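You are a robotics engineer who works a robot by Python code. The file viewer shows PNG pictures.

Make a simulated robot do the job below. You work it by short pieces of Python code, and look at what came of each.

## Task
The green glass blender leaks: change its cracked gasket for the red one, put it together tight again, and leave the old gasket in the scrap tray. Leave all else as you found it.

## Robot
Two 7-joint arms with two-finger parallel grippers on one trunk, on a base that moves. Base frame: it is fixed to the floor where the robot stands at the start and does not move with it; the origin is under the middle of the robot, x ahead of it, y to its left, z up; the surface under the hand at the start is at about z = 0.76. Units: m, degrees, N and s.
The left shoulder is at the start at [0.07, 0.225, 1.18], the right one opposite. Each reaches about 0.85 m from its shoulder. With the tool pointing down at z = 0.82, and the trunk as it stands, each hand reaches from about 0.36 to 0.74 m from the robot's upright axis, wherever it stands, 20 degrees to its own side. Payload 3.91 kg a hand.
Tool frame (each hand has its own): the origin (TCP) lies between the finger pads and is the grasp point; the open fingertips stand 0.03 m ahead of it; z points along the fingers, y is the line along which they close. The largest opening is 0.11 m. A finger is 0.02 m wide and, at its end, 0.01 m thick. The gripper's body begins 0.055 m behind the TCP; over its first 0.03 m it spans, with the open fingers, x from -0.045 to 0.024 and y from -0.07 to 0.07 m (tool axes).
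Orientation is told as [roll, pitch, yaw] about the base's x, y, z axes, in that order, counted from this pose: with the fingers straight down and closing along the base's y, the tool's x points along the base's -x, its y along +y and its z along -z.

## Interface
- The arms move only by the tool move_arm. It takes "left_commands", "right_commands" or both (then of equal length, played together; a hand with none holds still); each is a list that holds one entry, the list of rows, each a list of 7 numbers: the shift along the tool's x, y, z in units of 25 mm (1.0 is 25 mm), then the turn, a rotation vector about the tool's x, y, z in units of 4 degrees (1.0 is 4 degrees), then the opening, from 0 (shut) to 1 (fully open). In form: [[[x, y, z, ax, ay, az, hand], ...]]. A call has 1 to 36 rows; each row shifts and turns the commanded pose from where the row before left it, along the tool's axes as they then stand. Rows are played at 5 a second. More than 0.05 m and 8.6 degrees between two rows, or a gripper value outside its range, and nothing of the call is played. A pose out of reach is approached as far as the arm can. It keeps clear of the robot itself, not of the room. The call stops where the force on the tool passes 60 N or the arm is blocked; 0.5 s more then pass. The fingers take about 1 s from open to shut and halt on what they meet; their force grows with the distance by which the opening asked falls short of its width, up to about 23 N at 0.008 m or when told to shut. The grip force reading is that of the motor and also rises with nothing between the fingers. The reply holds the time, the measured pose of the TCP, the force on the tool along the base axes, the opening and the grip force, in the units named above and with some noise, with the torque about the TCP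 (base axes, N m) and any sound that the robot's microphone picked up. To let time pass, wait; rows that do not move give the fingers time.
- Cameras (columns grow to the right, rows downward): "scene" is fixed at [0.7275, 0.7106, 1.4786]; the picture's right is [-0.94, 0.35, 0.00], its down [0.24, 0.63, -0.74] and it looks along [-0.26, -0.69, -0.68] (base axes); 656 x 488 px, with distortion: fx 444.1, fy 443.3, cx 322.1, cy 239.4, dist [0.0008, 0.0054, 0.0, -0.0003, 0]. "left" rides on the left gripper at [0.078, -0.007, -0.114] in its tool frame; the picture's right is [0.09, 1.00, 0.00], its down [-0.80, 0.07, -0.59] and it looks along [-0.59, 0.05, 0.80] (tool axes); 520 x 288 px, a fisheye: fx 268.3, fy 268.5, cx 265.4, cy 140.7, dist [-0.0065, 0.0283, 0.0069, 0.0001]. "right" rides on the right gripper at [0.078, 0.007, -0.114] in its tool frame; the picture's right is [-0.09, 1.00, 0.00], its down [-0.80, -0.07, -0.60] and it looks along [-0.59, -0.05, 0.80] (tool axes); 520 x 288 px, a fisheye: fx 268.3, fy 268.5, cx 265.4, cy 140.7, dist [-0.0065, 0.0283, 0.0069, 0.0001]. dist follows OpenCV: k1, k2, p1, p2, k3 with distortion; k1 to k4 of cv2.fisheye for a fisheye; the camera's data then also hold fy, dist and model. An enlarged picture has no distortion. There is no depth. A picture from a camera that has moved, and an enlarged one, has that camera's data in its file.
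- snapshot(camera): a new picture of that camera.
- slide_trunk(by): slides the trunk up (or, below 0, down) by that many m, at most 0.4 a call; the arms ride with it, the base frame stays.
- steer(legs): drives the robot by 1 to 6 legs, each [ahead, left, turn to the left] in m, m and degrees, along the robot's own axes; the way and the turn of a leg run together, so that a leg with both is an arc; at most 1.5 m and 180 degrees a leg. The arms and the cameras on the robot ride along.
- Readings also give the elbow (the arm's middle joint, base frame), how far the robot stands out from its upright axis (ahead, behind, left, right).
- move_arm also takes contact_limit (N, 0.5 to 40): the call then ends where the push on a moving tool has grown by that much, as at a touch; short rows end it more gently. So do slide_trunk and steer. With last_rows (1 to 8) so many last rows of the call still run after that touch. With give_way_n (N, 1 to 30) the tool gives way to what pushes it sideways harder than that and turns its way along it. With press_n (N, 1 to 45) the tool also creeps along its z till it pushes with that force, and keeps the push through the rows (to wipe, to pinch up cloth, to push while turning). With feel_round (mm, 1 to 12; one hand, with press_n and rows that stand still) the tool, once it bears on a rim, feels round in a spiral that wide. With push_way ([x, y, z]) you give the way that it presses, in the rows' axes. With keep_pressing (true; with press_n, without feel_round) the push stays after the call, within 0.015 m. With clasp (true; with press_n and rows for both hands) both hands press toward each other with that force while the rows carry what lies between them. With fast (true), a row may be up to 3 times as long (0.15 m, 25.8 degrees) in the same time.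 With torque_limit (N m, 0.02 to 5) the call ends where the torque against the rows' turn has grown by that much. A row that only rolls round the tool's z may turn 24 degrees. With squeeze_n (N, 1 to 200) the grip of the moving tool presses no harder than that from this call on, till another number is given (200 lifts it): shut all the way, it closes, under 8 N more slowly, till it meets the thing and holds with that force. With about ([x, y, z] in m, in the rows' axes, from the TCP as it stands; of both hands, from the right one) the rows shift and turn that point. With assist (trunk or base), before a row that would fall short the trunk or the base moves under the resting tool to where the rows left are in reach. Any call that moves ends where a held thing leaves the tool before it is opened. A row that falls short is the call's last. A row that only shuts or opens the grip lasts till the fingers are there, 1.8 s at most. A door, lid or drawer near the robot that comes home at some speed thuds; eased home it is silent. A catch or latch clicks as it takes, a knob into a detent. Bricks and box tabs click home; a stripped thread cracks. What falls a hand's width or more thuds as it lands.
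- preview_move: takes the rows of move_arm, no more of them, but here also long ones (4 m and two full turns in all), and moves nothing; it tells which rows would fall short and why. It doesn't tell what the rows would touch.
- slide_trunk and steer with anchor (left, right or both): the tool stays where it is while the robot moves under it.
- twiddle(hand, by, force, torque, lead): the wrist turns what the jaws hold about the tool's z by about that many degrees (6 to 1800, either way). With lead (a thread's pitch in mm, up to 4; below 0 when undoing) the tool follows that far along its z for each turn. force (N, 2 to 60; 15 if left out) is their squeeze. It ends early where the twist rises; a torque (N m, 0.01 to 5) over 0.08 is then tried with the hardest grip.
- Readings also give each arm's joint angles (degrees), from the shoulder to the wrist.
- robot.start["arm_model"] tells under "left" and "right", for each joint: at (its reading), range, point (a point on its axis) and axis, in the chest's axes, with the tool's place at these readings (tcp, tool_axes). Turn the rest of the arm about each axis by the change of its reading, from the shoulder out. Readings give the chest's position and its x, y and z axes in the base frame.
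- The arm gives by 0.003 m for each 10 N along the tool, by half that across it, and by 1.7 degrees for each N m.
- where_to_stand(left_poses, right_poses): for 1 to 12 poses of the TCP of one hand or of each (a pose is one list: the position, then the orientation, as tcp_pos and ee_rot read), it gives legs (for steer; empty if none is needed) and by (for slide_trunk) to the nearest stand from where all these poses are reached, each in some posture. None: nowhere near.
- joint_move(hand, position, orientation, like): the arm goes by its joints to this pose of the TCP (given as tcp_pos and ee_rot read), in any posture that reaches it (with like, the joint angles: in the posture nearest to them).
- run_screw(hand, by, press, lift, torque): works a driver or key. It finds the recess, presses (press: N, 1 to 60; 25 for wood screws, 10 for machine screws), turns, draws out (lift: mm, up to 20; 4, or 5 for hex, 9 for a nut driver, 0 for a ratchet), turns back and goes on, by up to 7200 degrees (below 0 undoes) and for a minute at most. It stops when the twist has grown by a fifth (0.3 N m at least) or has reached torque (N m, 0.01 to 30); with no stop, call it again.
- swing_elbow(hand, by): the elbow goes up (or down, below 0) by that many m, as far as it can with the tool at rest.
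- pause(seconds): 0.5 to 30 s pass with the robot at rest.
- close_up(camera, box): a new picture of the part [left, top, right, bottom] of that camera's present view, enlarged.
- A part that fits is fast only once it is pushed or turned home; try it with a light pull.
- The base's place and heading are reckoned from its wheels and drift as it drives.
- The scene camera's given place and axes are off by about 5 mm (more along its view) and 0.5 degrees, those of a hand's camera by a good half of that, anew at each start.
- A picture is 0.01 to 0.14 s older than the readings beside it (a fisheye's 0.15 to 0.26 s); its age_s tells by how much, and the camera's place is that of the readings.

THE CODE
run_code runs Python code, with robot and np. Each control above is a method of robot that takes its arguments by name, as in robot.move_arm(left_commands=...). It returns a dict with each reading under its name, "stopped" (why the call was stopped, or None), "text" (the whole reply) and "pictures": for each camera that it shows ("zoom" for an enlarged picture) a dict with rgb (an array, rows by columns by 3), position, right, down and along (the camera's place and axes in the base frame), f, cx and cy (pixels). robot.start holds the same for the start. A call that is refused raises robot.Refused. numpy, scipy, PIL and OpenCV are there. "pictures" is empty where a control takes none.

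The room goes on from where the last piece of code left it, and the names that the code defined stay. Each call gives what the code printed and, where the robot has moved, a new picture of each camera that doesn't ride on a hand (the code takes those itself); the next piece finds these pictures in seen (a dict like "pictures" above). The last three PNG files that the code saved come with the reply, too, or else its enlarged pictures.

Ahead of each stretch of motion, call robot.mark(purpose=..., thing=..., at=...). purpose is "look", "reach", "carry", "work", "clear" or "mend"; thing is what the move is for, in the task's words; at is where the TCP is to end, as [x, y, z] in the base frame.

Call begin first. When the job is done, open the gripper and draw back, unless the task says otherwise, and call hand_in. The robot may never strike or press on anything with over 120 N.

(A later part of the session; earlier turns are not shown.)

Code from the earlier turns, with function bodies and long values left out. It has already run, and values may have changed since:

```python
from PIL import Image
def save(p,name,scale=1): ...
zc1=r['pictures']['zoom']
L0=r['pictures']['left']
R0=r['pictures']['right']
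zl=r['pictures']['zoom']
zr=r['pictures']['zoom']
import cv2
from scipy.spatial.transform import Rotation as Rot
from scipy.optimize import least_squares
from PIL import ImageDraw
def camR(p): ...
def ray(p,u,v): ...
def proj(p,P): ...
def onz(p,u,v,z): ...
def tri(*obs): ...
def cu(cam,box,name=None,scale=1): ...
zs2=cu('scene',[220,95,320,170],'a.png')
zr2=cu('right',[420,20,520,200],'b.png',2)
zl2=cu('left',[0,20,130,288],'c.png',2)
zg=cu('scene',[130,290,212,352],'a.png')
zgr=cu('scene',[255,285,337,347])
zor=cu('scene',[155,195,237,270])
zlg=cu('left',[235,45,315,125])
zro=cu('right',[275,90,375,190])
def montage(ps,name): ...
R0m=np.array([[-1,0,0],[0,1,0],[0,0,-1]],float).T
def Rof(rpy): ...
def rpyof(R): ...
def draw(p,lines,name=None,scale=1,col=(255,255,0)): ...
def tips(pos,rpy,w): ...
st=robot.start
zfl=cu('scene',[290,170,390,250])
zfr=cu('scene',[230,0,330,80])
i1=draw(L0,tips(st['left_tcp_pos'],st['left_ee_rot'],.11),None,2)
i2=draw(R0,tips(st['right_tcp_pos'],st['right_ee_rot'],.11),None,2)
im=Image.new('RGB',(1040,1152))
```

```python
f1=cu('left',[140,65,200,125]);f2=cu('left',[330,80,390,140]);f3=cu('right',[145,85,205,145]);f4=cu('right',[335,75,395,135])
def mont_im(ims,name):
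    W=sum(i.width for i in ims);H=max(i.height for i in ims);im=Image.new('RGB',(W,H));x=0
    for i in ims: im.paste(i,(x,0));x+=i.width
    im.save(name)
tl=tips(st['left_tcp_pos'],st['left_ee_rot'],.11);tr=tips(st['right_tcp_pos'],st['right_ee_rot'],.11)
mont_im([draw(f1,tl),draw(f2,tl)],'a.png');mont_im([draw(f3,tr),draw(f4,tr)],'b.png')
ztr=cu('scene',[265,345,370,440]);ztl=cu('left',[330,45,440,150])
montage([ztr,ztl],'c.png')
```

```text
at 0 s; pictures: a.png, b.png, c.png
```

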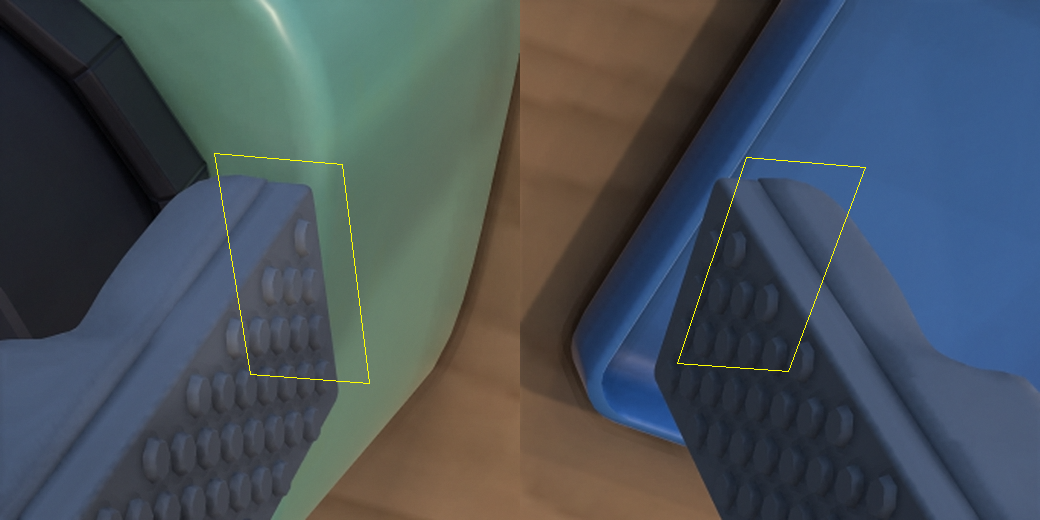

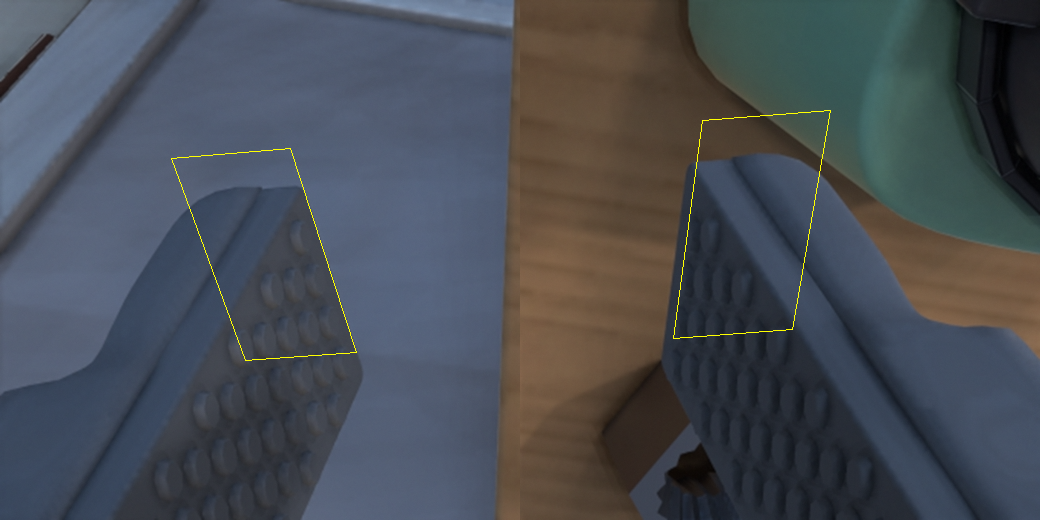

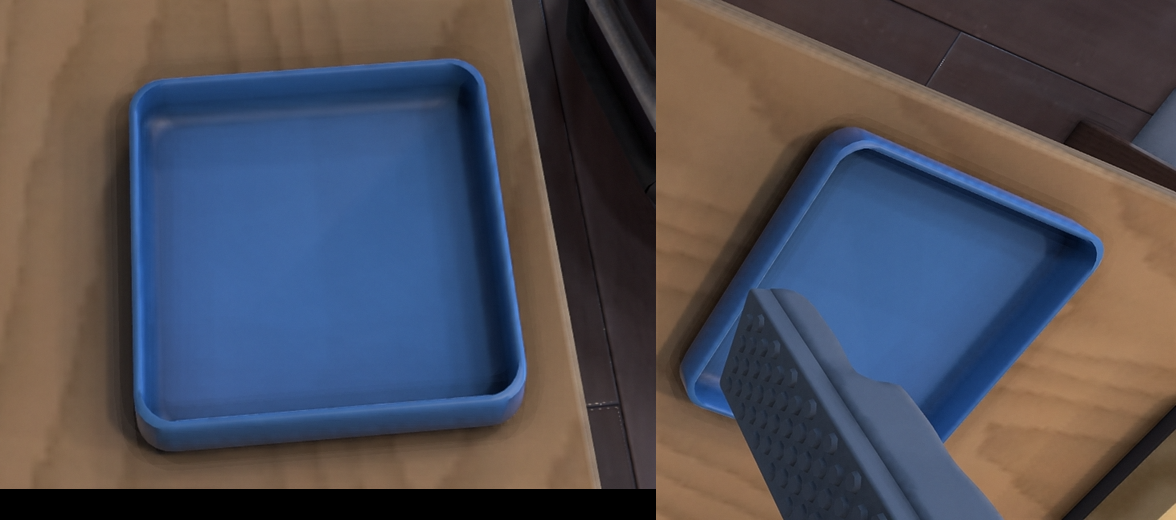

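```python
# camera corrections: in camera's own axes (rotvec, shift)
CORR={'scene':np.zeros(6),'left':np.zeros(6),'right':np.zeros(6)}
def fix(p,cam,c=None):
    c=CORR[cam] if c is None else c
    q=dict(p);R=camR(p).T
    U,_,Vt=np.linalg.svd(R);R=U@Vt
    q['position']=np.array(p['position'])+R@c[3:]
    R2=R@Rot.from_rotvec(c[:3]).as_matrix()
    q['right'],q['down'],q['along']=R2[:,0],R2[:,1],R2[:,2]
    return q
PL,RL=np.array(st['left_tcp_pos']),Rof(st['left_ee_rot']);PR,RR=np.array(st['right_tcp_pos']),Rof(st['right_ee_rot'])
ctrl=[('scene',zfl,180,186,PL,RL,-.055,.0007),('scene',zfl,332,438,PL,RL,.063,.001),('scene',zfr,231,310,PR,RR,-.055,.0007),('scene',zfr,323,430,PR,RR,.063,.001),
('left',f1,324.5,290,PL,RL,-.055,.0004),('left',f2,169,279,PL,RL,.055,.0004),('right',f3,332,282.5,PR,RR,-.055,.0004),('right',f4,156,261.5,PR,RR,.055,.0004)]
ties={'hub':[('scene',zc1,272,143),('left',zl,276,340),('right',zr,212.5,356.5)],
'cap':[('scene',zs2,290,107),('right',zr2,388,441)],
'green':[('scene',zgr,298,194),('left',zlg,920-656,289),('right',zr2,206,179)],
'orange':[('scene',zor,294,139),('right',zro,825-656,216),('left',zl,214,415)],
'tray1':[('scene',ztr,472,66),('left',ztl,855-656,142)],
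'tray2':[('scene',ztr,516,390),('left',ztl,1098-656,243)],
'nut':[('scene',zor,240,305),('right',zro,1051-656,274)],
'blk':[('scene',zor,85,52),('right',zro,0,0)][:1],
'hin':[('left',zl,117,165),('right',zr2,268,122)][:1]}
ties={k:v for k,v in ties.items() if len(v)>1}
cams=['scene','left','right']
def resid(x,show=False):
    C={c:x[6*i:6*i+6] for i,c in enumerate(cams)};tz=x[18];r=[(tz-.03)/.001]
    for c in cams:
        s=1 if c=='scene' else .6
        r+=list(C[c][:3]/np.radians(.4*s))+list(C[c][3:]/(np.array([.004,.004,.007])*s))
    for c,p,u,v,P,R,y,sg in ctrl:
        o,d=ray(fix(p,c,C[c]),u,v);X=P+R@np.array([0,y,tz]);e=np.cross(X-o,d);r+=list(e/sg)
        if show: print(c,np.linalg.norm(e).round(4))
    for k,obs in ties.items():
        oo=[(fix(p,c,C[c]),u,v) for c,p,u,v in obs];X,e=tri(*oo)
        for q in oo:
            o,d=ray(*q);r+=list(np.cross(X-o,d)/.0005)
        if show: print(k,X,e)
    return np.array(r)
x0=np.zeros(19);x0[18]=.03
sol=least_squares(resid,x0,x_scale=.001,loss='soft_l1');resid(sol.x,True)
for i,c in enumerate(cams): CORR[c]=sol.x[6*i:6*i+6];print(c,np.degrees(CORR[c][:3]),CORR[c][3:])
print(sol.x[18])
```

```text
scene 0.0012
scene 0.0009
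scene 0.0003
scene 0.0017
left 0.0005
left 0.0002
right 0.0003
right 0.0003
hub [ 0.565  -0.0041  0.923 ] [0.0006, 0.0006, 0.0004]
cap [ 0.5646 -0.004   1.1144] [0.0, 0.0]
green [0.5853 0.1834 0.7828] [0.0002, 0.0001, 0.0001]
orange [ 0.7299 -0.1795  0.7814] [0.0004, 0.0004, 0.0001]
tray1 [0.5279 0.3203 0.7808] [0.0001, 0.0001]
tray2 [0.5592 0.4314 0.777 ] [0.0001, 0.0001]
nut [ 0.7615 -0.0802  0.7927] [0.0001, 0.0001]
scene [-0.1423  0.4906 -0.2775] [ 0.0004  0.0038 -0.011 ]
left [ 0.0448  0.008  -0.0859] [ 0.0021 -0.0009 -0.0001]
right [ 0.0426  0.3074 -0.0801] [-0.0008 -0.0018 -0.003 ]
0.029828240801821584
at 0 s; pictures: none, as the robot has not moved
```

```python
def circ(c,r,z=None,n=73,a0=0,a1=360):
    a=np.radians(np.linspace(a0,a1,n));z=c[2] if z is None else z
    return np.c_[c[0]+r*np.cos(a),c[1]+r*np.sin(a),np.full(n,z)]
def fitc(obs,x0,fixed={}):
    # obs: list of (pic,[(u,v)...]); horizontal circle x,y,z,r
    free=[i for i in range(4) if i not in fixed]
    def full(y):
        x=np.array(x0,float);x[free]=y
        for k,v in fixed.items():x[k]=v
        return x
    def f(y):
        x=full(y);return [np.linalg.norm(onz(p,u,v,x[2])[:2]-x[:2])-x[3] for p,pts in obs for u,v in pts]
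    s=least_squares(f,np.array(x0,float)[free],x_scale=.01);return full(s.x),float(np.std(s.fun).round(5))
def h(pts): return [(u/2,v/2) for u,v in pts]
Zc1,Zl,Zr,Zs2,Zr2,Zl2,Zg=fix(zc1,'scene'),fix(zl,'left'),fix(zr,'right'),fix(zs2,'scene'),fix(zr2,'right'),fix(zl2,'left'),fix(zg,'scene')
print('collar',fitc([(Zc1,[(112,175),(150,243),(200,266),(270,275),(350,260),(410,222),(436,165),(414,118),(127,140)]),(Zl,h([(400,393),(480,392),(600,420),(720,488),(820,585),(300,450)])),(Zr,h([(450,548),(350,590),(280,660),(250,750),(280,815),(540,562),(577,620)]))],[.565,-.004,.92,.045]))
print('lid',fitc([(Zs2,[(71,205),(100,150),(180,112),(420,108),(500,150),(522,200),(470,268),(300,314),(150,290)]),(Zr2,h([(850,530),(650,580),(450,680),(330,800),(310,900),(450,985),(1030,620),(990,740)]))],[.565,-.004,1.09,.06]))
for z in(.772,.777,.782):
    print('gask o',fitc([(Zg,[(153,280),(180,205),(260,135),(370,110),(460,140),(497,210),(470,290),(400,350),(290,384),(190,360)])],[.8,.1,z,.04],{2:z}))
    print('gask i',fitc([(Zg,[(200,270),(230,200),(350,145),(430,170),(454,220),(400,310),(290,346),(225,325)])],[.8,.1,z,.04],{2:z}))
AX=np.array([.565,-.004])
print('handle in-low',tri((Zl,117,165),(Zr2,268,122)),tri((Zl2,297,110),(Zr2,268,122)))
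print('handle low root',tri((Zl,185,269),(Zr2,185,183)))
print('handle up root',tri((Zl2,107,273),(Zr2,366,245)))
print('handle up corner',tri((Zl2,62,165),(Zr2,430,140)))
print('handle low corner',tri((Zl2,292,93),(Zr2,268,108)))
```

```text
collar (array([ 0.5651, -0.0035,  0.9128,  0.0516]), 0.00064)
lid (array([ 0.5656, -0.0044,  1.0874,  0.063 ]), 0.00105)
gask o (array([0.8149, 0.1192, 0.772 , 0.0417]), 0.00046)
gask i (array([0.8146, 0.1196, 0.772 , 0.0307]), 0.0002)
gask o (array([0.8143, 0.1235, 0.777 , 0.0415]), 0.00045)
gask i (array([0.814 , 0.1238, 0.777 , 0.0305]), 0.0002)
gask o (array([0.8137, 0.1277, 0.782 , 0.0412]), 0.00045)
gask i (array([0.8134, 0.128 , 0.782 , 0.0303]), 0.00019)
handle in-low (array([0.4819, 0.0207, 0.9789]), [0.0001, 0.0001]) (array([0.4818, 0.0206, 0.979 ]), [0.0, 0.0])
handle low root (array([0.5169, 0.0091, 0.961 ]), [0.0001, 0.0001])
handle up root (array([0.5103, 0.0108, 1.0549]), [0.0019, 0.0019])
handle up corner (array([0.4747, 0.019 , 1.0475]), [0.0011, 0.0011])
handle low corner (array([0.4756, 0.0196, 0.9764]), [0.0002, 0.0002])
at 0 s; pictures: none, as the robot has not moved
```

```python
AX=np.array([.565,-.004]);hd=np.radians(163.5);eh=np.array([np.cos(hd),np.sin(hd),0]);et=np.array([-np.sin(hd),np.cos(hd),0])
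def rz(r,z,t=0): return np.array([AX[0],AX[1],z])+r*eh+t*et
# handle silhouettes intersected with the handle plane
def onplane(p,u,v):
    o,d=ray(p,u,v);s=((rz(0,0)-o)@et)/(d@et);X=o+s*d;return round(float((X-rz(0,0))@eh),4),round(X[2],4)
print('R outer',[onplane(Zr2,u/2,v/2) for u,v in [(345,358),(440,245),(500,200),(570,180),(740,197),(870,213),(930,290),(900,370),(780,490)]])
print('R inner',[onplane(Zr2,u/2,v/2) for u,v in [(395,383),(535,245),(795,292),(790,340),(680,462)]])
print('L outer',[onplane(Zl2,u/2,v/2) for u,v in [(697,330),(660,210),(580,145),(230,187),(130,205),(0,310),(0,420),(140,578)]])
print('L inner',[onplane(Zl2,u/2,v/2) for u,v in [(635,335),(594,220),(280,302),(218,390),(303,535)]])
# jar silhouette: radius = distance of ray to axis
def sil(p,u,v):
    o,d=ray(p,u,v);s=((AX-o[:2])@d[:2])/(d[:2]@d[:2]);X=o+s*d;return round(float(np.linalg.norm(X[:2]-AX)),4),round(X[2],4)
print('jar',[sil(Zs2,*q) for q in [(90,268),(145,487),(512,245),(484,487)]],[sil(Zc1,*q) for q in [(94,2),(133,140),(143,200),(421,2),(411,120),(408,190)]])
print('collar',[sil(Zc1,*q) for q in [(112,180),(118,240),(437,170),(440,220)]])
m=[circ(AX,.0505,.914),circ(AX,.0425,.914),circ(AX,.0505,.88),circ(AX,.057,.88),circ(AX,.057,.872),circ(AX,.0305,.895),circ(AX,.0415,.895)]
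draw(Zc1,m,'a.png',2);draw(Zl,m,'b.png',2);draw(Zr,m,'c.png',2)
```

```text
R outer [(0.0491, np.float64(0.9506)), (0.0812, np.float64(0.9543)), (0.0938, np.float64(0.9615)), (0.1008, np.float64(0.9752)), (0.1035, np.float64(1.0129)), (0.1048, np.float64(1.0362)), (0.0951, np.float64(1.0547)), (0.0823, np.float64(1.0614)), (0.0583, np.float64(1.0622))]
R inner [(0.0485, np.float64(0.9705)), (0.0865, np.float64(0.9789)), (0.0899, np.float64(1.0362)), (0.0821, np.float64(1.0423)), (0.0563, np.float64(1.0437))]
L outer [(0.0442, np.float64(0.9504)), (0.0833, np.float64(0.9592)), (0.103, np.float64(0.9791)), (0.1083, np.float64(1.0342)), (0.1086, np.float64(1.0436)), (0.1006, np.float64(1.0571)), (0.089, np.float64(1.0623)), (0.0614, np.float64(1.0623))]
L inner [(0.0541, np.float64(0.973)), (0.0868, np.float64(0.979)), (0.0916, np.float64(1.035)), (0.0826, np.float64(1.0456)), (0.0535, np.float64(1.0461))]
jar [(0.0592, np.float64(1.0717)), (0.0522, np.float64(0.9974)), (0.0599, np.float64(1.0711)), (0.0492, np.float64(0.989))] [(0.0495, np.float64(0.9839)), (0.043, np.float64(0.9308)), (0.0423, np.float64(0.9067)), (0.0493, np.float64(0.9757)), (0.0447, np.float64(0.9308)), (0.0427, np.float64(0.9026))]
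collar [(0.0512, np.float64(0.9165)), (0.0518, np.float64(0.8921)), (0.0523, np.float64(0.9108)), (0.0527, np.float64(0.8902))]
at 0 s; pictures: a.png, b.png, c.png
```

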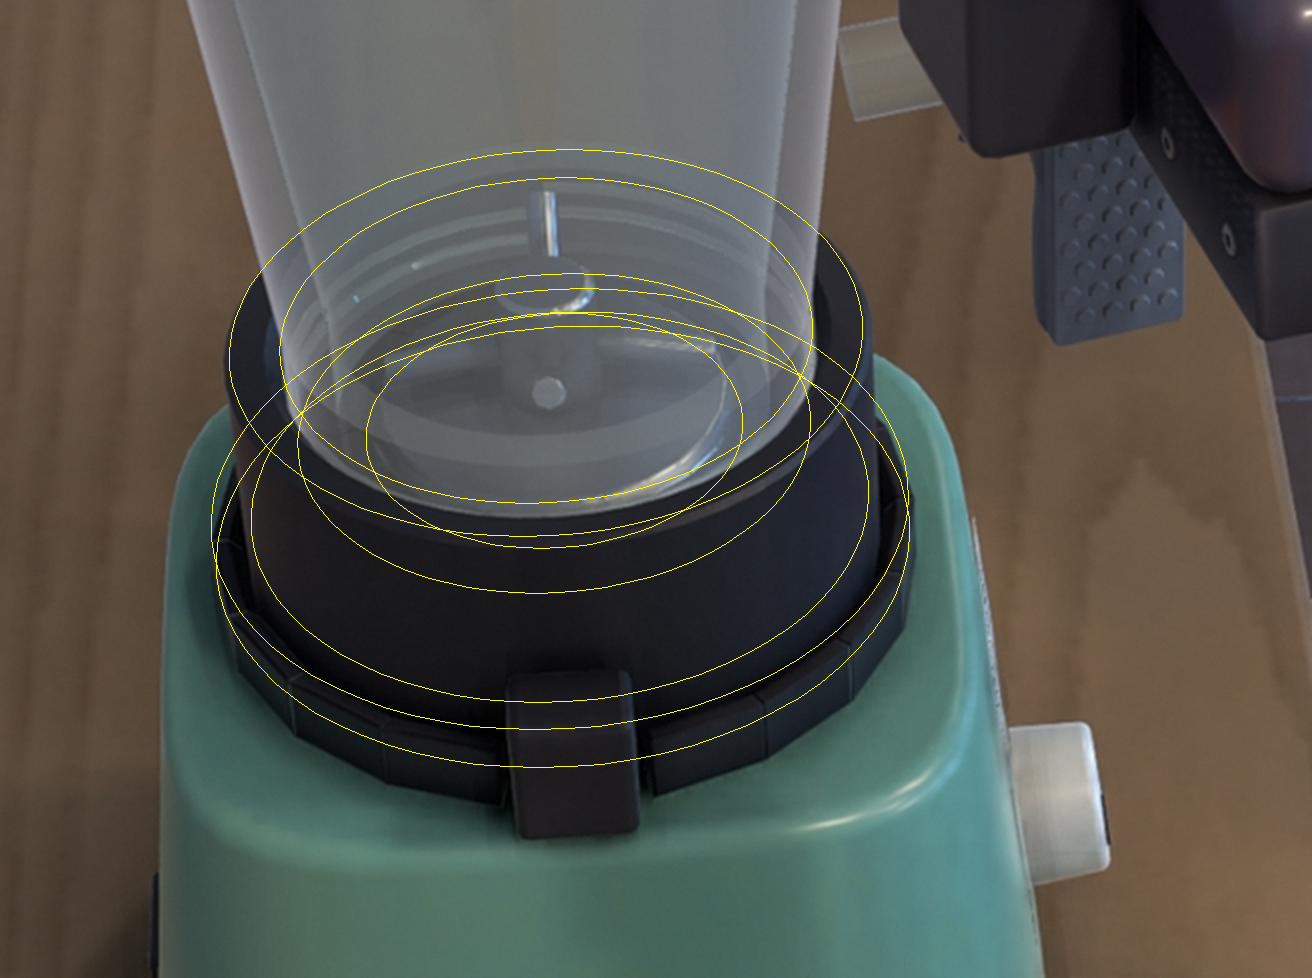

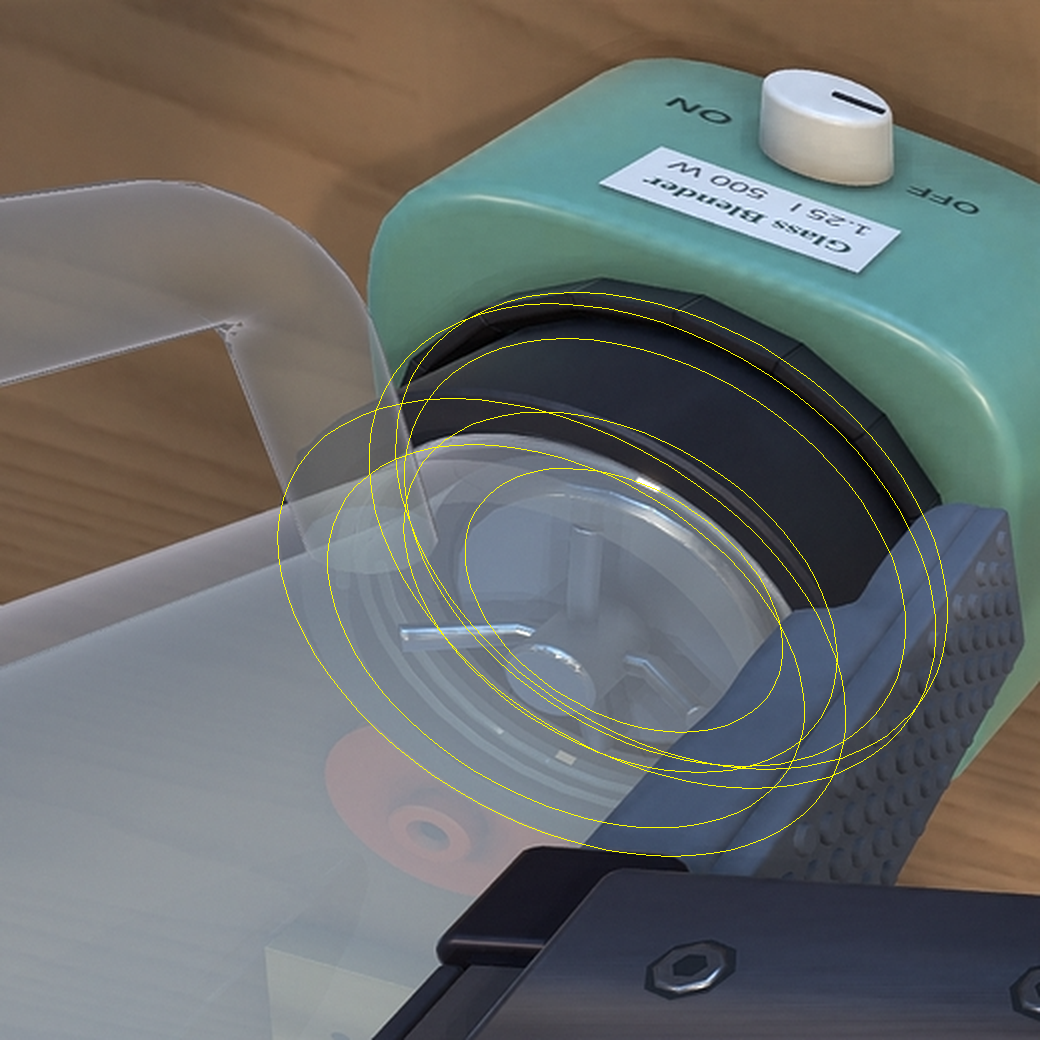

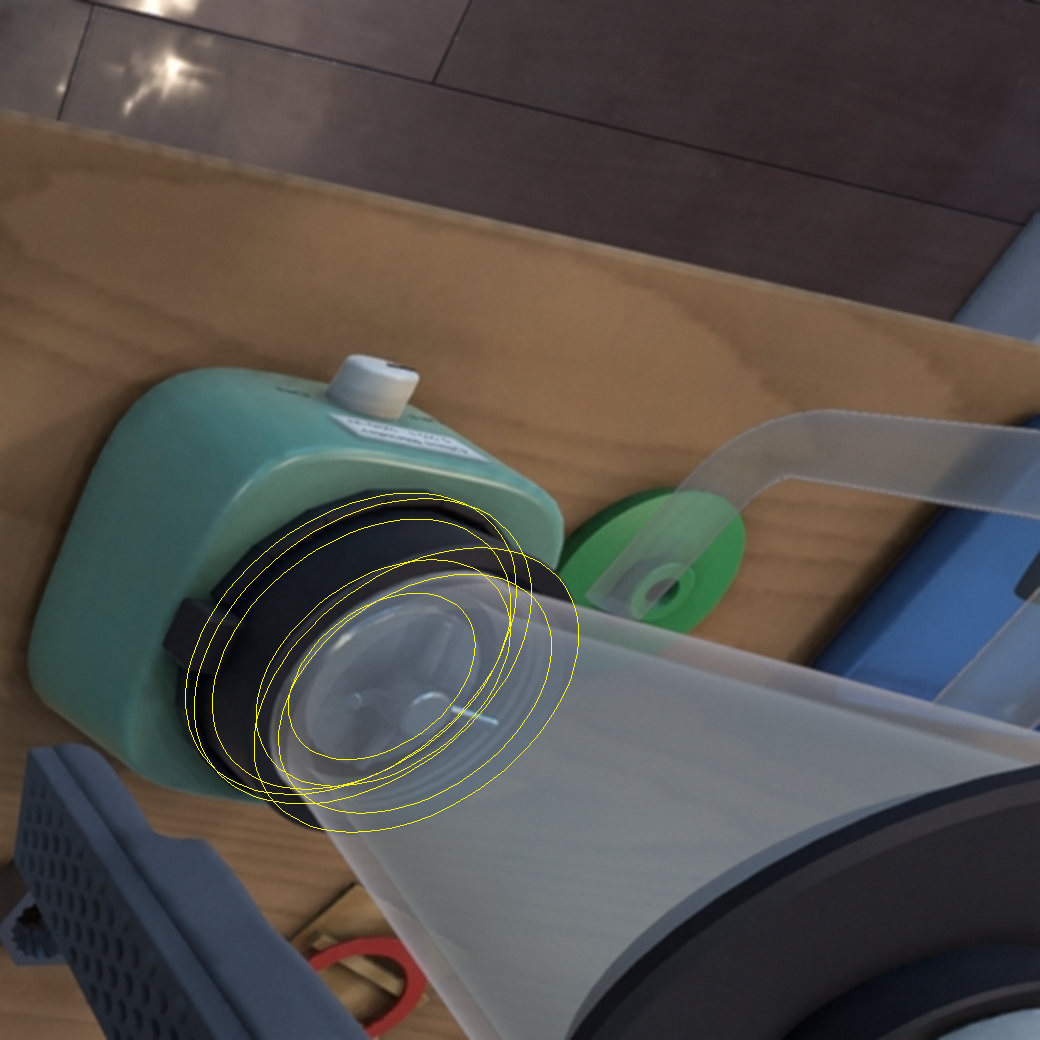

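```python
def avg(cam,box,n=4):
    ps=[cu(cam,box) for i in range(n)];p=dict(ps[0]);p['rgb']=np.mean([q['rgb'].astype(float) for q in ps],0);return p
def enh(p,lo,hi,name,scale=2):
    a=np.clip((p['rgb']-lo)/(hi-lo),0,1)*255;q=dict(p);q['rgb']=a;save(q,name,scale);return q
e1=avg('scene',[245,187,302,228]);enh(e1,60,150,'a.png')
e2=avg('left',[68,72,138,142]);enh(e2,70,160,'b.png')
e3=avg('right',[400,52,455,110]);enh(e3,70,150,'c.png')
```

```text
at 0 s; pictures: a.png, b.png, c.png
```

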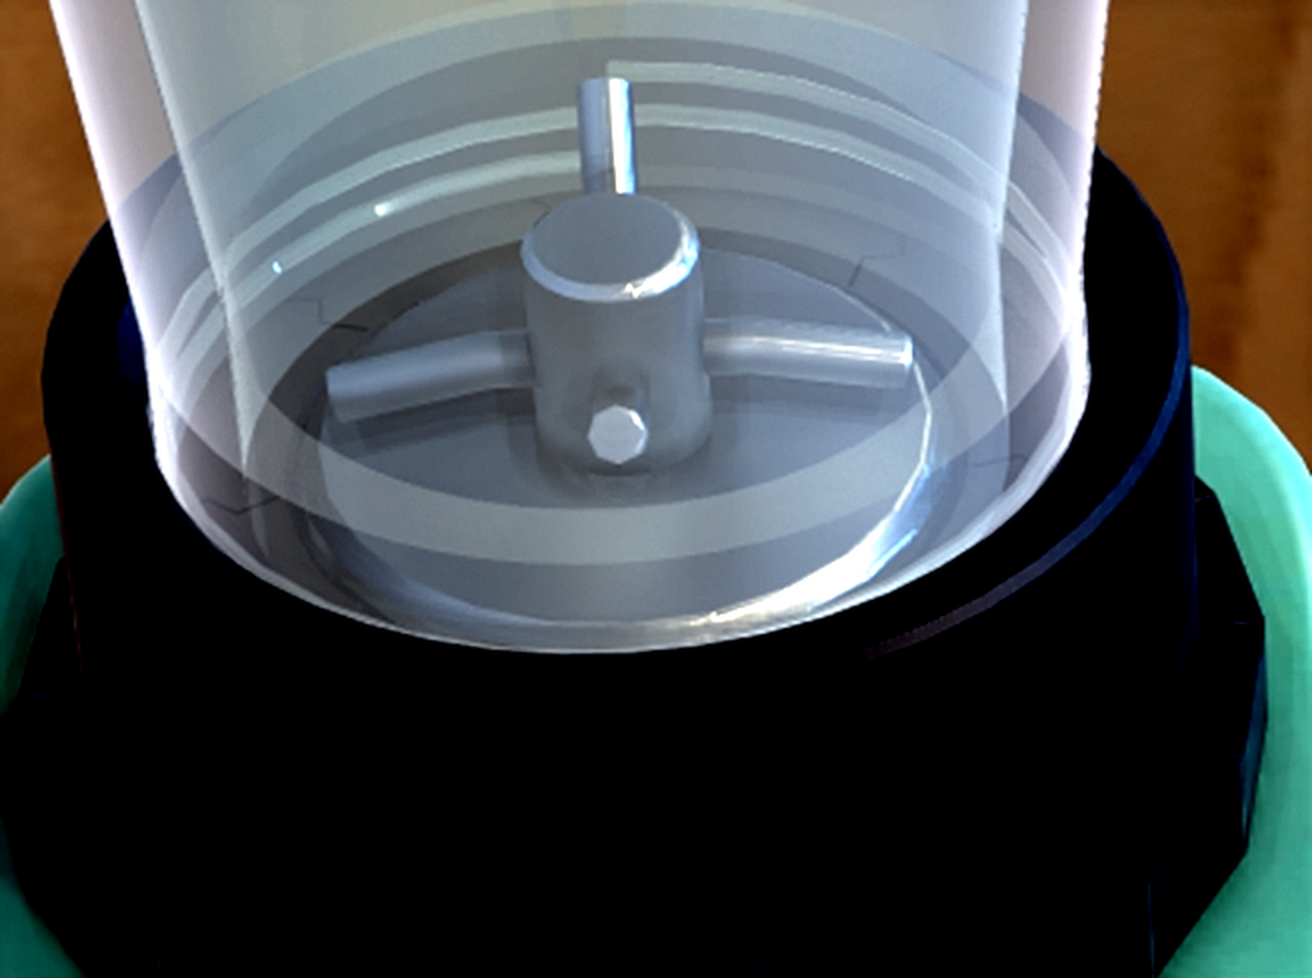

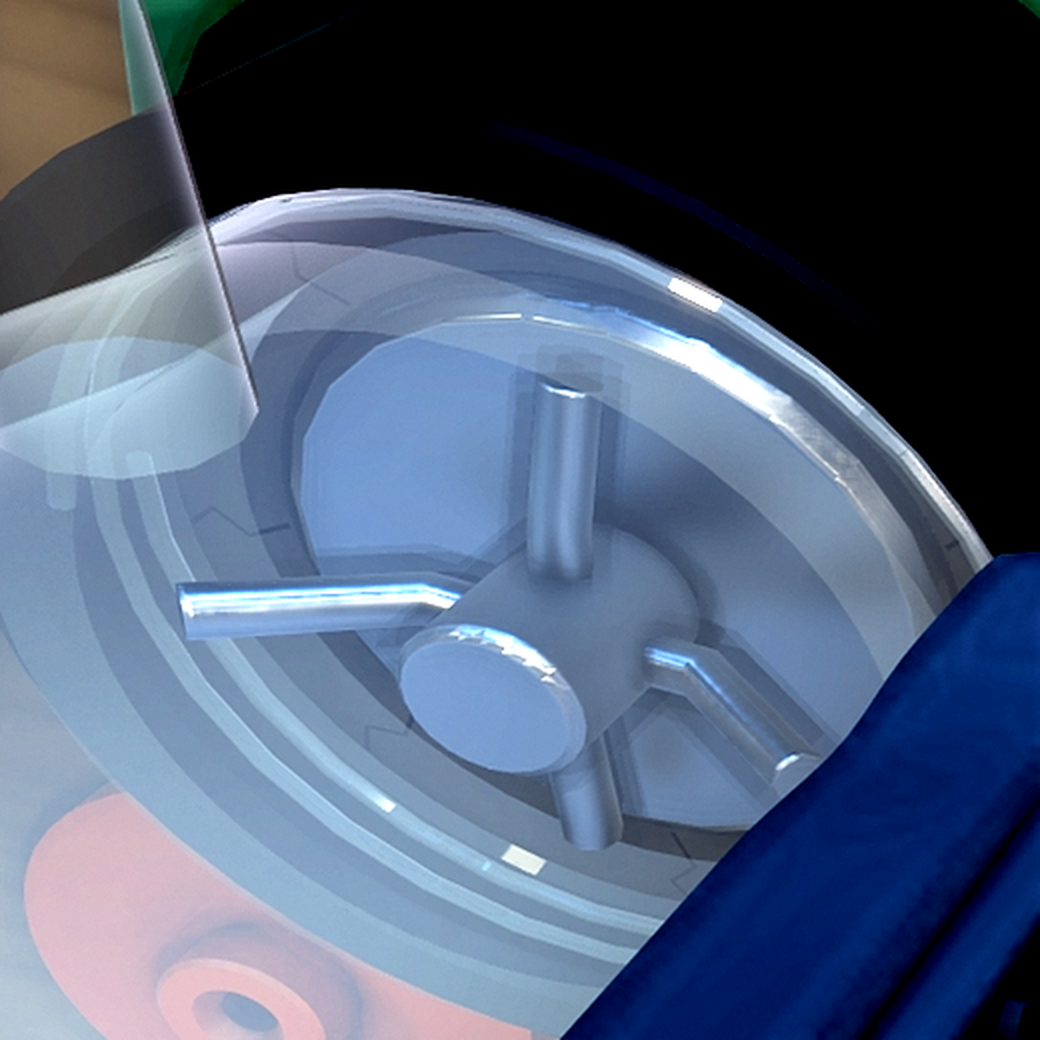

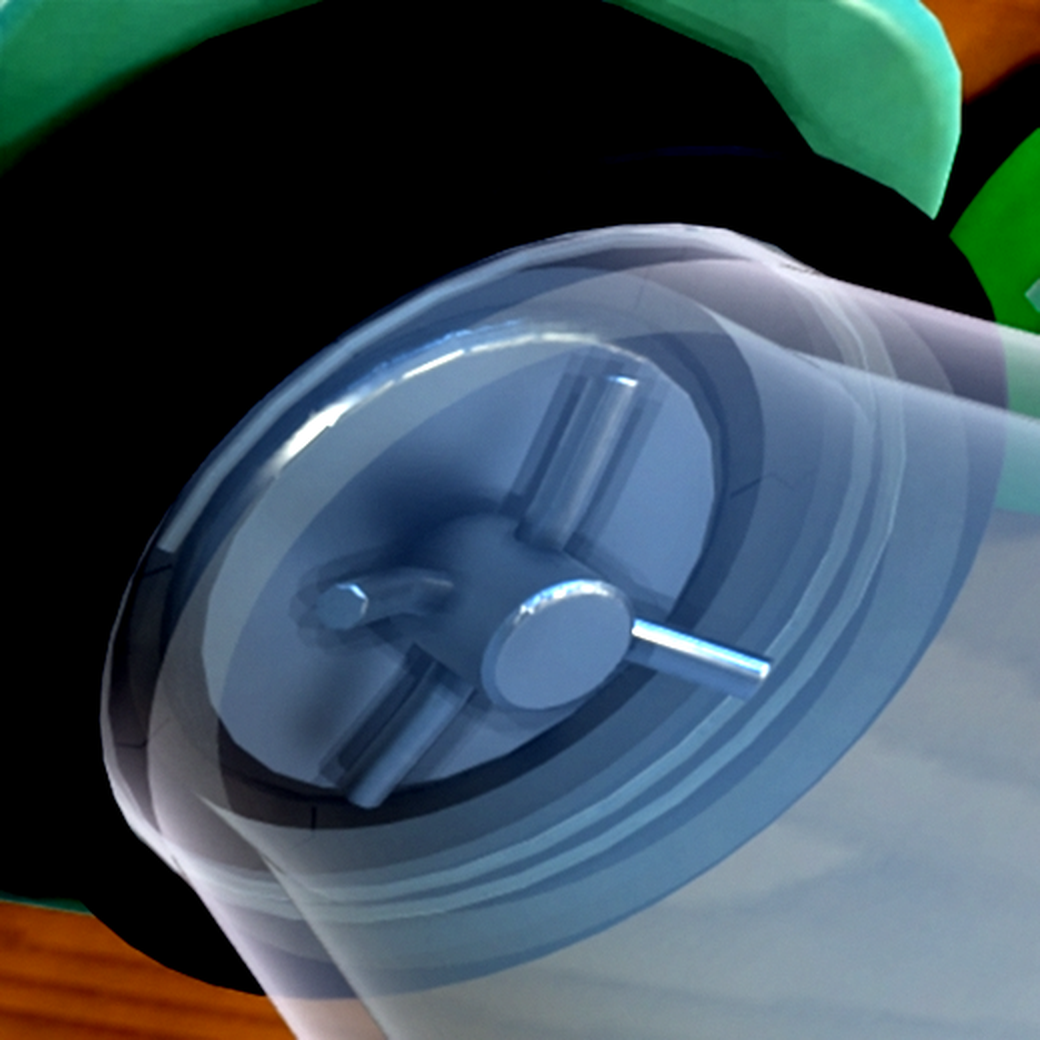

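```python
E1,E2,E3=fix(e1,'scene'),fix(e2,'left'),fix(e3,'right')
print('plate top',fitc([(E1,h([(720,243),(820,280),(900,335),(928,400),(900,520),(700,612),(560,620),(400,565),(325,450),(370,330),(480,260)])),(E2,h([(300,440),(350,360),(480,318),(600,335),(740,400),(850,490),(320,560),(700,828)])),(E3,h([(550,342),(660,370),(715,450),(680,605),(500,755),(330,785),(220,720),(205,630),(290,460),(440,365)]))],[.565,-.004,.895,.028]))
print('neck inner bottom',fitc([(E1,h([(520,190),(400,237),(290,330),(245,430),(760,200),(880,260)])),(E2,h([(240,440),(275,570),(400,715),(550,815),(700,860),(270,335)])),(E3,h([(762,440),(735,560),(600,720),(450,805),(300,828),(220,785)]))],[.565,-.004,.895,.035]))
for nm,o in {'c1':[(E1,368/2,330/2),(E2,676/2,833/2),(E3,314/2,808/2)],'c2':[(E1,851/2,284/2),(E2,290/2,527/2)],'c3':[(E1,975/2,463/2),(E2,347/2,303/2)],'c4':[(E1,275/2,500/2),(E3,730/2,496/2)],'c5':[(E1,553/2,210/2),(E2,412/2,727/2)],
 'hub':[(E1,611/2,243/2),(E2,490/2,703/2),(E3,560/2,648/2)],'bladeUp1':[(E1,617/2,434/2),(E3,762/2,678/2),(E2,800/2,775/2)],'bladeUp2':[(E1,606/2,85/2),(E2,186/2,610/2),(E3,343/2,605/2)],'bladeLow':[(E1,907/2,362/2),(E2,567/2,388/2),(E3,622/2,385/2)]}.items():
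    X,e=tri(*o);print(nm,X,e,np.linalg.norm(X[:2]-AX).round(4),np.degrees(np.arctan2(*(X[:2]-AX)[::-1])).round(1))
print('hub r',fitc([(E1,h([(522,248),(700,243),(611,193),(611,300)]))],[.565,-.004,.922,.008],{2:.922}))
print('thread',[ (lambda o,d:( [ (o+d*s)[2].round(4) for s in np.roots([d[:2]@d[:2],2*d[:2]@(o[:2]-AX),(o[:2]-AX)@(o[:2]-AX)-.043**2])]))(*ray(E1,u/2,v/2)) for u,v in [(650,72),(650,117),(560,165)]])
import inspect
print([m for m in dir(robot) if not m.startswith('_')])
```

```text
plate top (array([ 0.5649, -0.004 ,  0.9029,  0.028 ]), 0.00069)
neck inner bottom (array([ 0.5646, -0.0051,  0.9037,  0.0325]), 0.00182)
c1 [ 0.5901 -0.0108  0.9084] [0.0069, 0.0075, 0.0049] 0.026 -15.2
c2 [ 0.5449 -0.0084  0.9196] [0.0078, 0.0078] 0.0206 -167.6
c3 [ 0.5343 -0.0136  0.894 ] [0.0099, 0.0099] 0.0322 -162.6
c4 [0.5785 0.0155 0.9092] [0.0227, 0.0227] 0.0237 55.3
c5 [ 0.568  -0.0111  0.9237] [0.0002, 0.0002] 0.0077 -67.0
hub [ 0.565  -0.0039  0.9237] [0.0006, 0.0005, 0.0006] 0.0001 68.5
bladeUp1 [0.5715 0.0212 0.9223] [0.0004, 0.0005, 0.0004] 0.0261 75.5
bladeUp2 [ 0.5585 -0.0289  0.9223] [0.0006, 0.0005, 0.0006] 0.0257 -104.7
bladeLow [0.5403 0.0029 0.909 ] [0.0008, 0.0002, 0.0009] 0.0256 164.3
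hub r (array([ 0.564 , -0.0061,  0.922 ,  0.008 ]), 1e-05)
thread [[np.float64(0.9115), np.float64(0.9736)], [np.float64(0.9063), np.float64(0.969)], [np.float64(0.9014), np.float64(0.9648)]]
['Refused', 'start']
at 0 s; pictures: none, as the robot has not moved
```

```python
def pol(X): return round(float(np.linalg.norm(X[:2]-AX)),4),round(float(np.degrees(np.arctan2(*(X[:2]-AX)[::-1]))),1)
for nm,p,pts in [('S',E1,[(322,322),(862,260),(1003,463),(245,510),(545,203)]),('L',E2,[(686,866),(255,535),(297,275),(368,730)]),('R',E3,[(763,480),(143,572),(143,745)])]:
    print(nm,[pol(onz(p,u/2,v/2,.899)) for u,v in pts])
print(tri((E1,161,161),(E2,343,433)),tri((E1,431,130),(E2,127.5,267.5),(E3,71.5,286)),tri((E1,501.5,231.5),(E2,148.5,137.5)),tri((E1,122.5,255),(E3,381.5,240)))
def side(phi,pitch=0,camup=True):
    # tool z horizontal at azimuth phi, pitched down by pitch
    a=np.radians(phi);b=np.radians(pitch)
    z=np.array([np.cos(a)*np.cos(b),np.sin(a)*np.cos(b),-np.sin(b)]);up=np.array([np.cos(a)*np.sin(b),np.sin(a)*np.sin(b),np.cos(b)])
    x=up if camup else -up
    return np.c_[x,np.cross(z,x),z]
def pose(P,R): return [float(v) for v in P]+[float(v) for v in rpyof(R)]
import warnings;warnings.filterwarnings('ignore')
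for hand in('right','left'):
  for cu_ in(True,False):
    for phi in range(-30,151,30):
        ph=phi if hand=='right' else -phi
        r=robot.where_to_stand(**{hand+'_poses':[pose([.565,-.004,.94],side(ph,0,cu_))]})
        print(hand,cu_,ph,r['text'][:150].replace('\n',' | '))
```

```text
S [(0.0362, -55.2), (0.0365, -143.4), (0.0347, 159.8), (0.0347, -8.2), (0.0406, -95.3)]
L [(0.0363, -7.9), (0.0352, -91.5), (0.0357, -144.1), (0.0389, -56.7)]
R [(0.0352, 100.9), (0.0349, -92.0), (0.0361, -53.0)]
(array([0.5899, 0.    , 0.9192]), [0.005, 0.005]) (array([ 0.5524, -0.0332,  0.9027]), [0.0187, 0.0081, 0.0124]) (array([ 0.5315, -0.0162,  0.893 ]), [0.0113, 0.0113]) (array([0.5791, 0.0177, 0.9098]), [0.0252, 0.0252])
right True -30 legs: [] | by: 0.0
right True 0 legs: [] | by: 0.0
right True 30 legs: [] | by: 0.0
right True 60 legs: [] | by: 0.0
right True 90 legs: [] | by: -0.1
right True 120 legs: [[0.15, 0.0, 0.0]] | by: 0.0
right True 150 legs: [[0.225, 0.0, 0.0]] | by: 0.0
right False -30 legs: [] | by: 0.0
right False 0 legs: [] | by: 0.0
right False 30 legs: [] | by: 0.0
right False 60 legs: [] | by: 0.0
right False 90 legs: [] | by: -0.1
right False 120 legs: [[0.15, 0.0, 0.0]] | by: 0.0
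right False 150 legs: [[0.225, 0.0, 0.0]] | by: 0.0
left True 30 legs: [] | by: 0.0
left True 0 legs: [] | by: 0.0
left True -30 legs: [] | by: 0.0
left True -60 legs: [] | by: 0.0
left True -90 legs: [] | by: -0.1
left True -120 legs: [[0.15, 0.0, 0.0]] | by: 0.0
left True -150 legs: [[0.225, 0.0, 0.0]] | by: 0.0
left False 30 legs: [] | by: 0.0
left False 0 legs: [] | by: 0.0
left False -30 legs: [] | by: 0.0
left False -60 legs: [] | by: 0.0
left False -90 legs: [] | by: -0.1
left False -120 legs: [[0.15, 0.0, 0.0]] | by: 0.0
left False -150 legs: [[0.225, 0.0, 0.0]] | by: 0.0
at 0 s; pictures: scene
```

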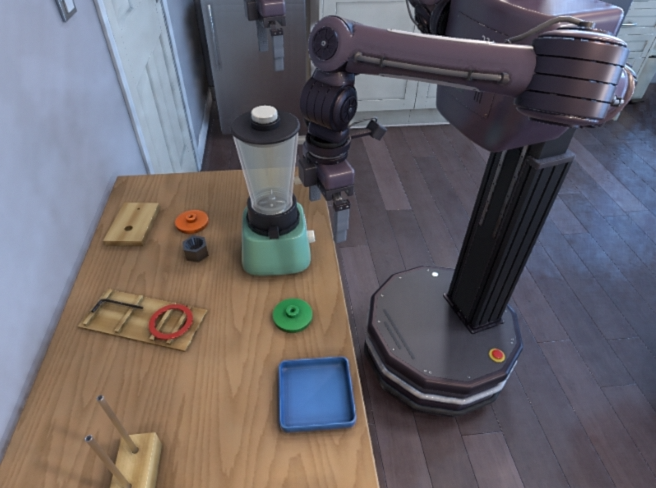

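```python
from scipy.spatial.transform import Slerp
CMD={'left':[PL.copy(),Rof([0,0,0]),1.0],'right':[PR.copy(),Rof([0,0,0]),1.0]}
def mkrows(start,wps):
    # wps: list of (P,R,open), one row each
    P,R=start[0],start[1];rows=[]
    for Q,S,g in wps:
        d=R.T@(np.array(Q)-P)/.025;w=np.degrees(Rot.from_matrix(R.T@S).as_rotvec())/4
        rows.append([float(v) for v in d]+[float(v) for v in w]+[float(np.clip(g,0,1))]);P,R=np.array(Q,float),S
    return rows
def down(yaw): return Rof([0,0,yaw])
def gp(phi,z,off=.02,pitch=0,camup=True,ax=None):
    ax=AX if ax is None else ax
    R=side(phi,pitch,camup);return np.array([ax[0],ax[1],z])-off*R[:,2],R
def prev(hand,wps,shift=(0,0,0),yaw=0,start=None):
    Rb=Rot.from_euler('z',yaw,degrees=True).as_matrix()
    w=[(Rb.T@(np.array(P)-np.array(shift)),Rb.T@R,g) for P,R,g in wps]
    return robot.preview_move(**{hand+'_commands':[mkrows(start or CMD[hand],w)]})
w=[(*gp(70,1.0,.12),1)]+[(*gp(ph,.926),1) for ph in list(range(70,161,15))+list(range(160,-41,-15))]
r=prev('right',w,(.15,0,0));print(r.keys());print(r['text'])
print(robot.where_to_stand(left_poses=[pose([.814,.124,.80],down(0)),pose([.61,.37,.81],down(0)),pose([.565,-.004,.94],down(0))])['text'])
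```

```text
dict_keys(['stopped', 'text', 'right hand would fall short', 'pictures'])
right hand would fall short: row 1, 2, 3, 4, 5, 6, 7, 8, 9, 10, 11, 12, 13, 14, 15, 16, 17, 18, 19, 20, 21, 22 (row 1: joint 1, 7 at its end (1 is at the shoulder); short by 0.134 m and 79.0 degrees; no clear posture reaches the last pose from here; it does with the base -0.1 m ahead and 0.0 to the left and the trunk moved by 0.15; it does with the tool turned by [0.0, 0.0, 30.0] degrees about the base axes; with assist the robot looks for a place from which the rows are in reach)
legs: [[0.225, 0.0, 0.0]]
by: -0.2
at 0 s; pictures: scene
```

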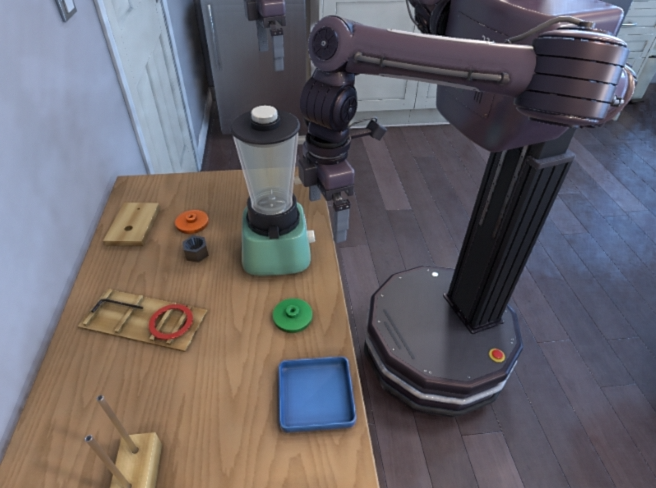

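```python
AM=st['arm_model']
def rotm(a,t):
    K=np.array([[0,-a[2],a[1]],[a[2],0,-a[0]],[-a[1],a[0],0]]);return np.eye(3)+np.sin(t)*K+(1-np.cos(t))*K@K
MOD={h_:dict(at=np.array(m['at']),rg=np.array(m['range']),pt=np.array(m['point']),ax=np.array(m['axis'])/np.linalg.norm(m['axis'],axis=1)[:,None],tcp=np.array(m['tcp']),R=np.array(m['tool_axes']).T) for h_,m in AM.items()}
def fk(hand,q):
    m=MOD[hand];R=np.eye(3);t=np.zeros(3);pts=[];axs=[]
    for i in range(7):
        pts.append(R@m['pt'][i]+t);axs.append(R@m['ax'][i])
        Ri=rotm(m['ax'][i],np.radians(q[i]-m['at'][i]));t=t+R@(m['pt'][i]-Ri@m['pt'][i]);R=R@Ri
    return R@m['tcp']+t,R@m['R'],np.array(pts),np.array(axs)
CH0=np.array(st['chest position']);CA0=np.array(st['chest axes']).T
def ik(hand,P,R,q0,ch,CA=None,w=0.02,it=60,margin=3):
    CA=CA0 if CA is None else CA
    Pc=CA.T@(P-ch);Rc=CA.T@R;m=MOD[hand];q=np.array(q0,float);lo=m['rg'][:,0]+margin;hi=m['rg'][:,1]-margin
    mid=(lo+hi)/2;half=(hi-lo)/2
    for k in range(it):
        p,Rr,pts,axs=fk(hand,q)
        e=np.r_[Pc-p,.3*cv2.Rodrigues(Rc@Rr.T)[0].ravel()]
        J=np.r_[np.cross(axs,p-pts).T,.3*axs.T]
        act=np.ones(7,bool)
        for _ in range(3):
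            Ja=J*act;Ji=Ja.T@np.linalg.inv(Ja@Ja.T+1e-4*np.eye(6))
            g=-((q-mid)/half)**5*act*(w if k<it-8 else 0)
            dq=Ji@e+(np.eye(7)-Ji@Ja)@g
            bad=((q<=lo)&(dq<0))|((q>=hi)&(dq>0))
            if not (bad&act).any():break
            act&=~bad
        s=max(1,np.abs(dq).max()/.3);q=np.clip(q+np.degrees(dq/s),lo,hi)
    p,Rr,pts,axs=fk(hand,q)
    err=np.linalg.norm(np.r_[Pc-p,.3*cv2.Rodrigues(Rc@Rr.T)[0].ravel()])
    return q,err,pts@CA.T+ch
rng=np.random.default_rng(0)
def sols(hand,P,R,ch,n=25,w=.3,CA=None):
    out=[];m=MOD[hand]
    for i in range(n):
        q,e,pts=ik(hand,P,R,rng.uniform(m['rg'][:,0],m['rg'][:,1]),ch,CA,w=w)
        if e<.001 and all(np.abs(q-o[0]).max()>12 for o in out): out.append((q,pts))
    return out
np.set_printoptions(precision=3,suppress=True,linewidth=150)
import time;t0=time.time()
for cu_ in(True,False):
    for q,pts in sols('right',*gp(70,.926,camup=cu_),CH0+[.12,0,0]): print(cu_,q.round(0),pts[3])
print(time.time()-t0)
```

```text
True [  21.   56.  -56.  114.   -5.   22. -135.] [ 0.264 -0.465  1.014]
True [  33.   59.  -72.  114.    5.   22. -130.] [ 0.288 -0.474  1.041]
True [  50.   60.  -93.  114.   16.   21. -125.] [ 0.316 -0.476  1.072]
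False [  6.  47. -35. 113. -22.  20.  37.] [ 0.23  -0.437  0.97 ]
False [ -2.  33. -18. 112. -41.  16.  28.] [ 0.201 -0.385  0.926]
False [ 26.  58. -63. 114.  -1.  22.  47.] [ 0.275 -0.47   1.027]
False [ 40.  60. -81. 114.  10.  21.  52.] [ 0.3   -0.476  1.055]
2.971733808517456
at 0 s; pictures: none, as the robot has not moved
```

```python
def sweep(hand,q0,ch,phis,**k):
    q=q0;out=[]
    for ph in phis:
        q,e,pts=ik(hand,*gp(ph,**k),q,ch,w=.1,it=25)
        if e>.001:break
        out.append((ph,q.copy(),pts))
    return out
for sh in [(0,0,0),(.1,0,0),(.15,0,0),(.15,0,-.1),(.15,.08,-.1),(.2,0,-.1),(.2,.08,-.1),(.15,.08,.1)]:
    ch=CH0+sh
    q,e,_=ik('right',*gp(70,.926),[21,56,-56,114,-5,22,-135],ch)
    a=sweep('right',q,ch,range(70,181,5),z=.926);b=sweep('right',q,ch,range(70,-61,-5),z=.926)
    print(sh,b[-1][0],b[-1][1].round(0),a[-1][0],a[-1][1].round(0))
    for tilt in (0,20):
        R=Rot.from_euler('y',-tilt,degrees=True).as_matrix()@down(0)
        s=sols('left',np.array([.814,.124,.805]),R,ch,n=8);print('    gasket',tilt,[x[0].round(0) for x in s][:2])
```

```text
(0, 0, 0) 0 [  29.   15.  -81.   96.   75.  -30. -169.] 120 [  68.   10. -101.   24.    9.  103. -107.]
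    gasket 0 []
    gasket 20 []
(0.1, 0, 0) 15 [  23.   31.  -89.  117.   71.  -22. -169.] 145 [  72.   12. -111.   41.   15.  112. -106.]
    gasket 0 []
    gasket 20 [array([ 51.,   2., -19.,  43., -32., -68.,  46.]), array([ 61.,   6., -38.,  33., -51., -53.,  73.])]
(0.15, 0, 0) 20 [  30.   35. -105.  123.   79.  -20. -169.] 155 [  76.   14. -117.   52.   17.  112. -107.]
    gasket 0 [array([ 58.,  -3.,  -6.,  29., -44., -85.,  50.]), array([ 52., -11.,  -8.,  37.,  30., -90., -17.])]
    gasket 20 [array([ 33.,  -5., -13.,  67.,  11., -80.,   2.]), array([ 42.,   6., -20.,  59., -49., -73.,  65.])]
(0.15, 0, -0.1) 30 [  43.   47. -103.  141.   66.  -30. -165.] 155 [  84.   22. -109.   67.   14.  109.  -99.]
    gasket 0 [array([  67.,   -5.,    8.,   27.,  -69., -100.,   70.])]
    gasket 20 [array([ 38.,  -4., -12.,  76.,   2., -94.,  11.]), array([ 39.,  -4.,  -6.,  74., -25., -94.,  32.])]
(0.15, 0.08, -0.1) 50 [  15.   85.  -57.  141.   23.    3. -125.] 150 [  85.   35. -111.   74.   17.  110.  -97.]
    gasket 0 [array([  57.,  -14.,   -8.,   44.,   -5., -102.,   21.]), array([  60.,  -16.,  -16.,   39.,   30., -101.,   -9.])]
    gasket 20 [array([ 43., -10., -24.,  67.,  26., -92.,  -0.]), array([ 86.,   8., -86.,  51., -75., -19., 130.])]
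(0.2, 0, -0.1) 70 [  17.   73.  -52.  139.    2.   11. -127.] 165 [  86.   21. -113.   75.   17.  110.  -99.]
    gasket 0 [array([  99.,   11., -115.,   54.,  -76.,   21.,  133.])]
    gasket 20 [array([  32.,    1.,  -23.,   87.,   34., -100.,  -11.])]
(0.2, 0.08, -0.1) 60 [ -56.  143.  -16.  141.   81.    6. -115.] 160 [  88.   35. -116.   82.   22.  112.  -95.]
    gasket 0 [array([  45.,  -12.,  -15.,   65.,    7., -111.,   13.])]
    gasket 20 [array([ 90.,  15., -95.,  71., -74., -15., 145.]), array([ 36.,  -4., -31.,  81.,  34., -99.,  -2.])]
(0.15, 0.08, 0.1) -5 [  -3.   23.  -74.  103.   80.   -1. -169.] 145 [  67.   19. -125.   43.   14.  112. -124.]
    gasket 0 []
    gasket 20 [array([ 42.,  -5., -30.,  40., -14., -61.,  41.]), array([ 52.,  -1., -47.,  32., -36., -50.,  72.])]
at 0 s; pictures: none, as the robot has not moved
```

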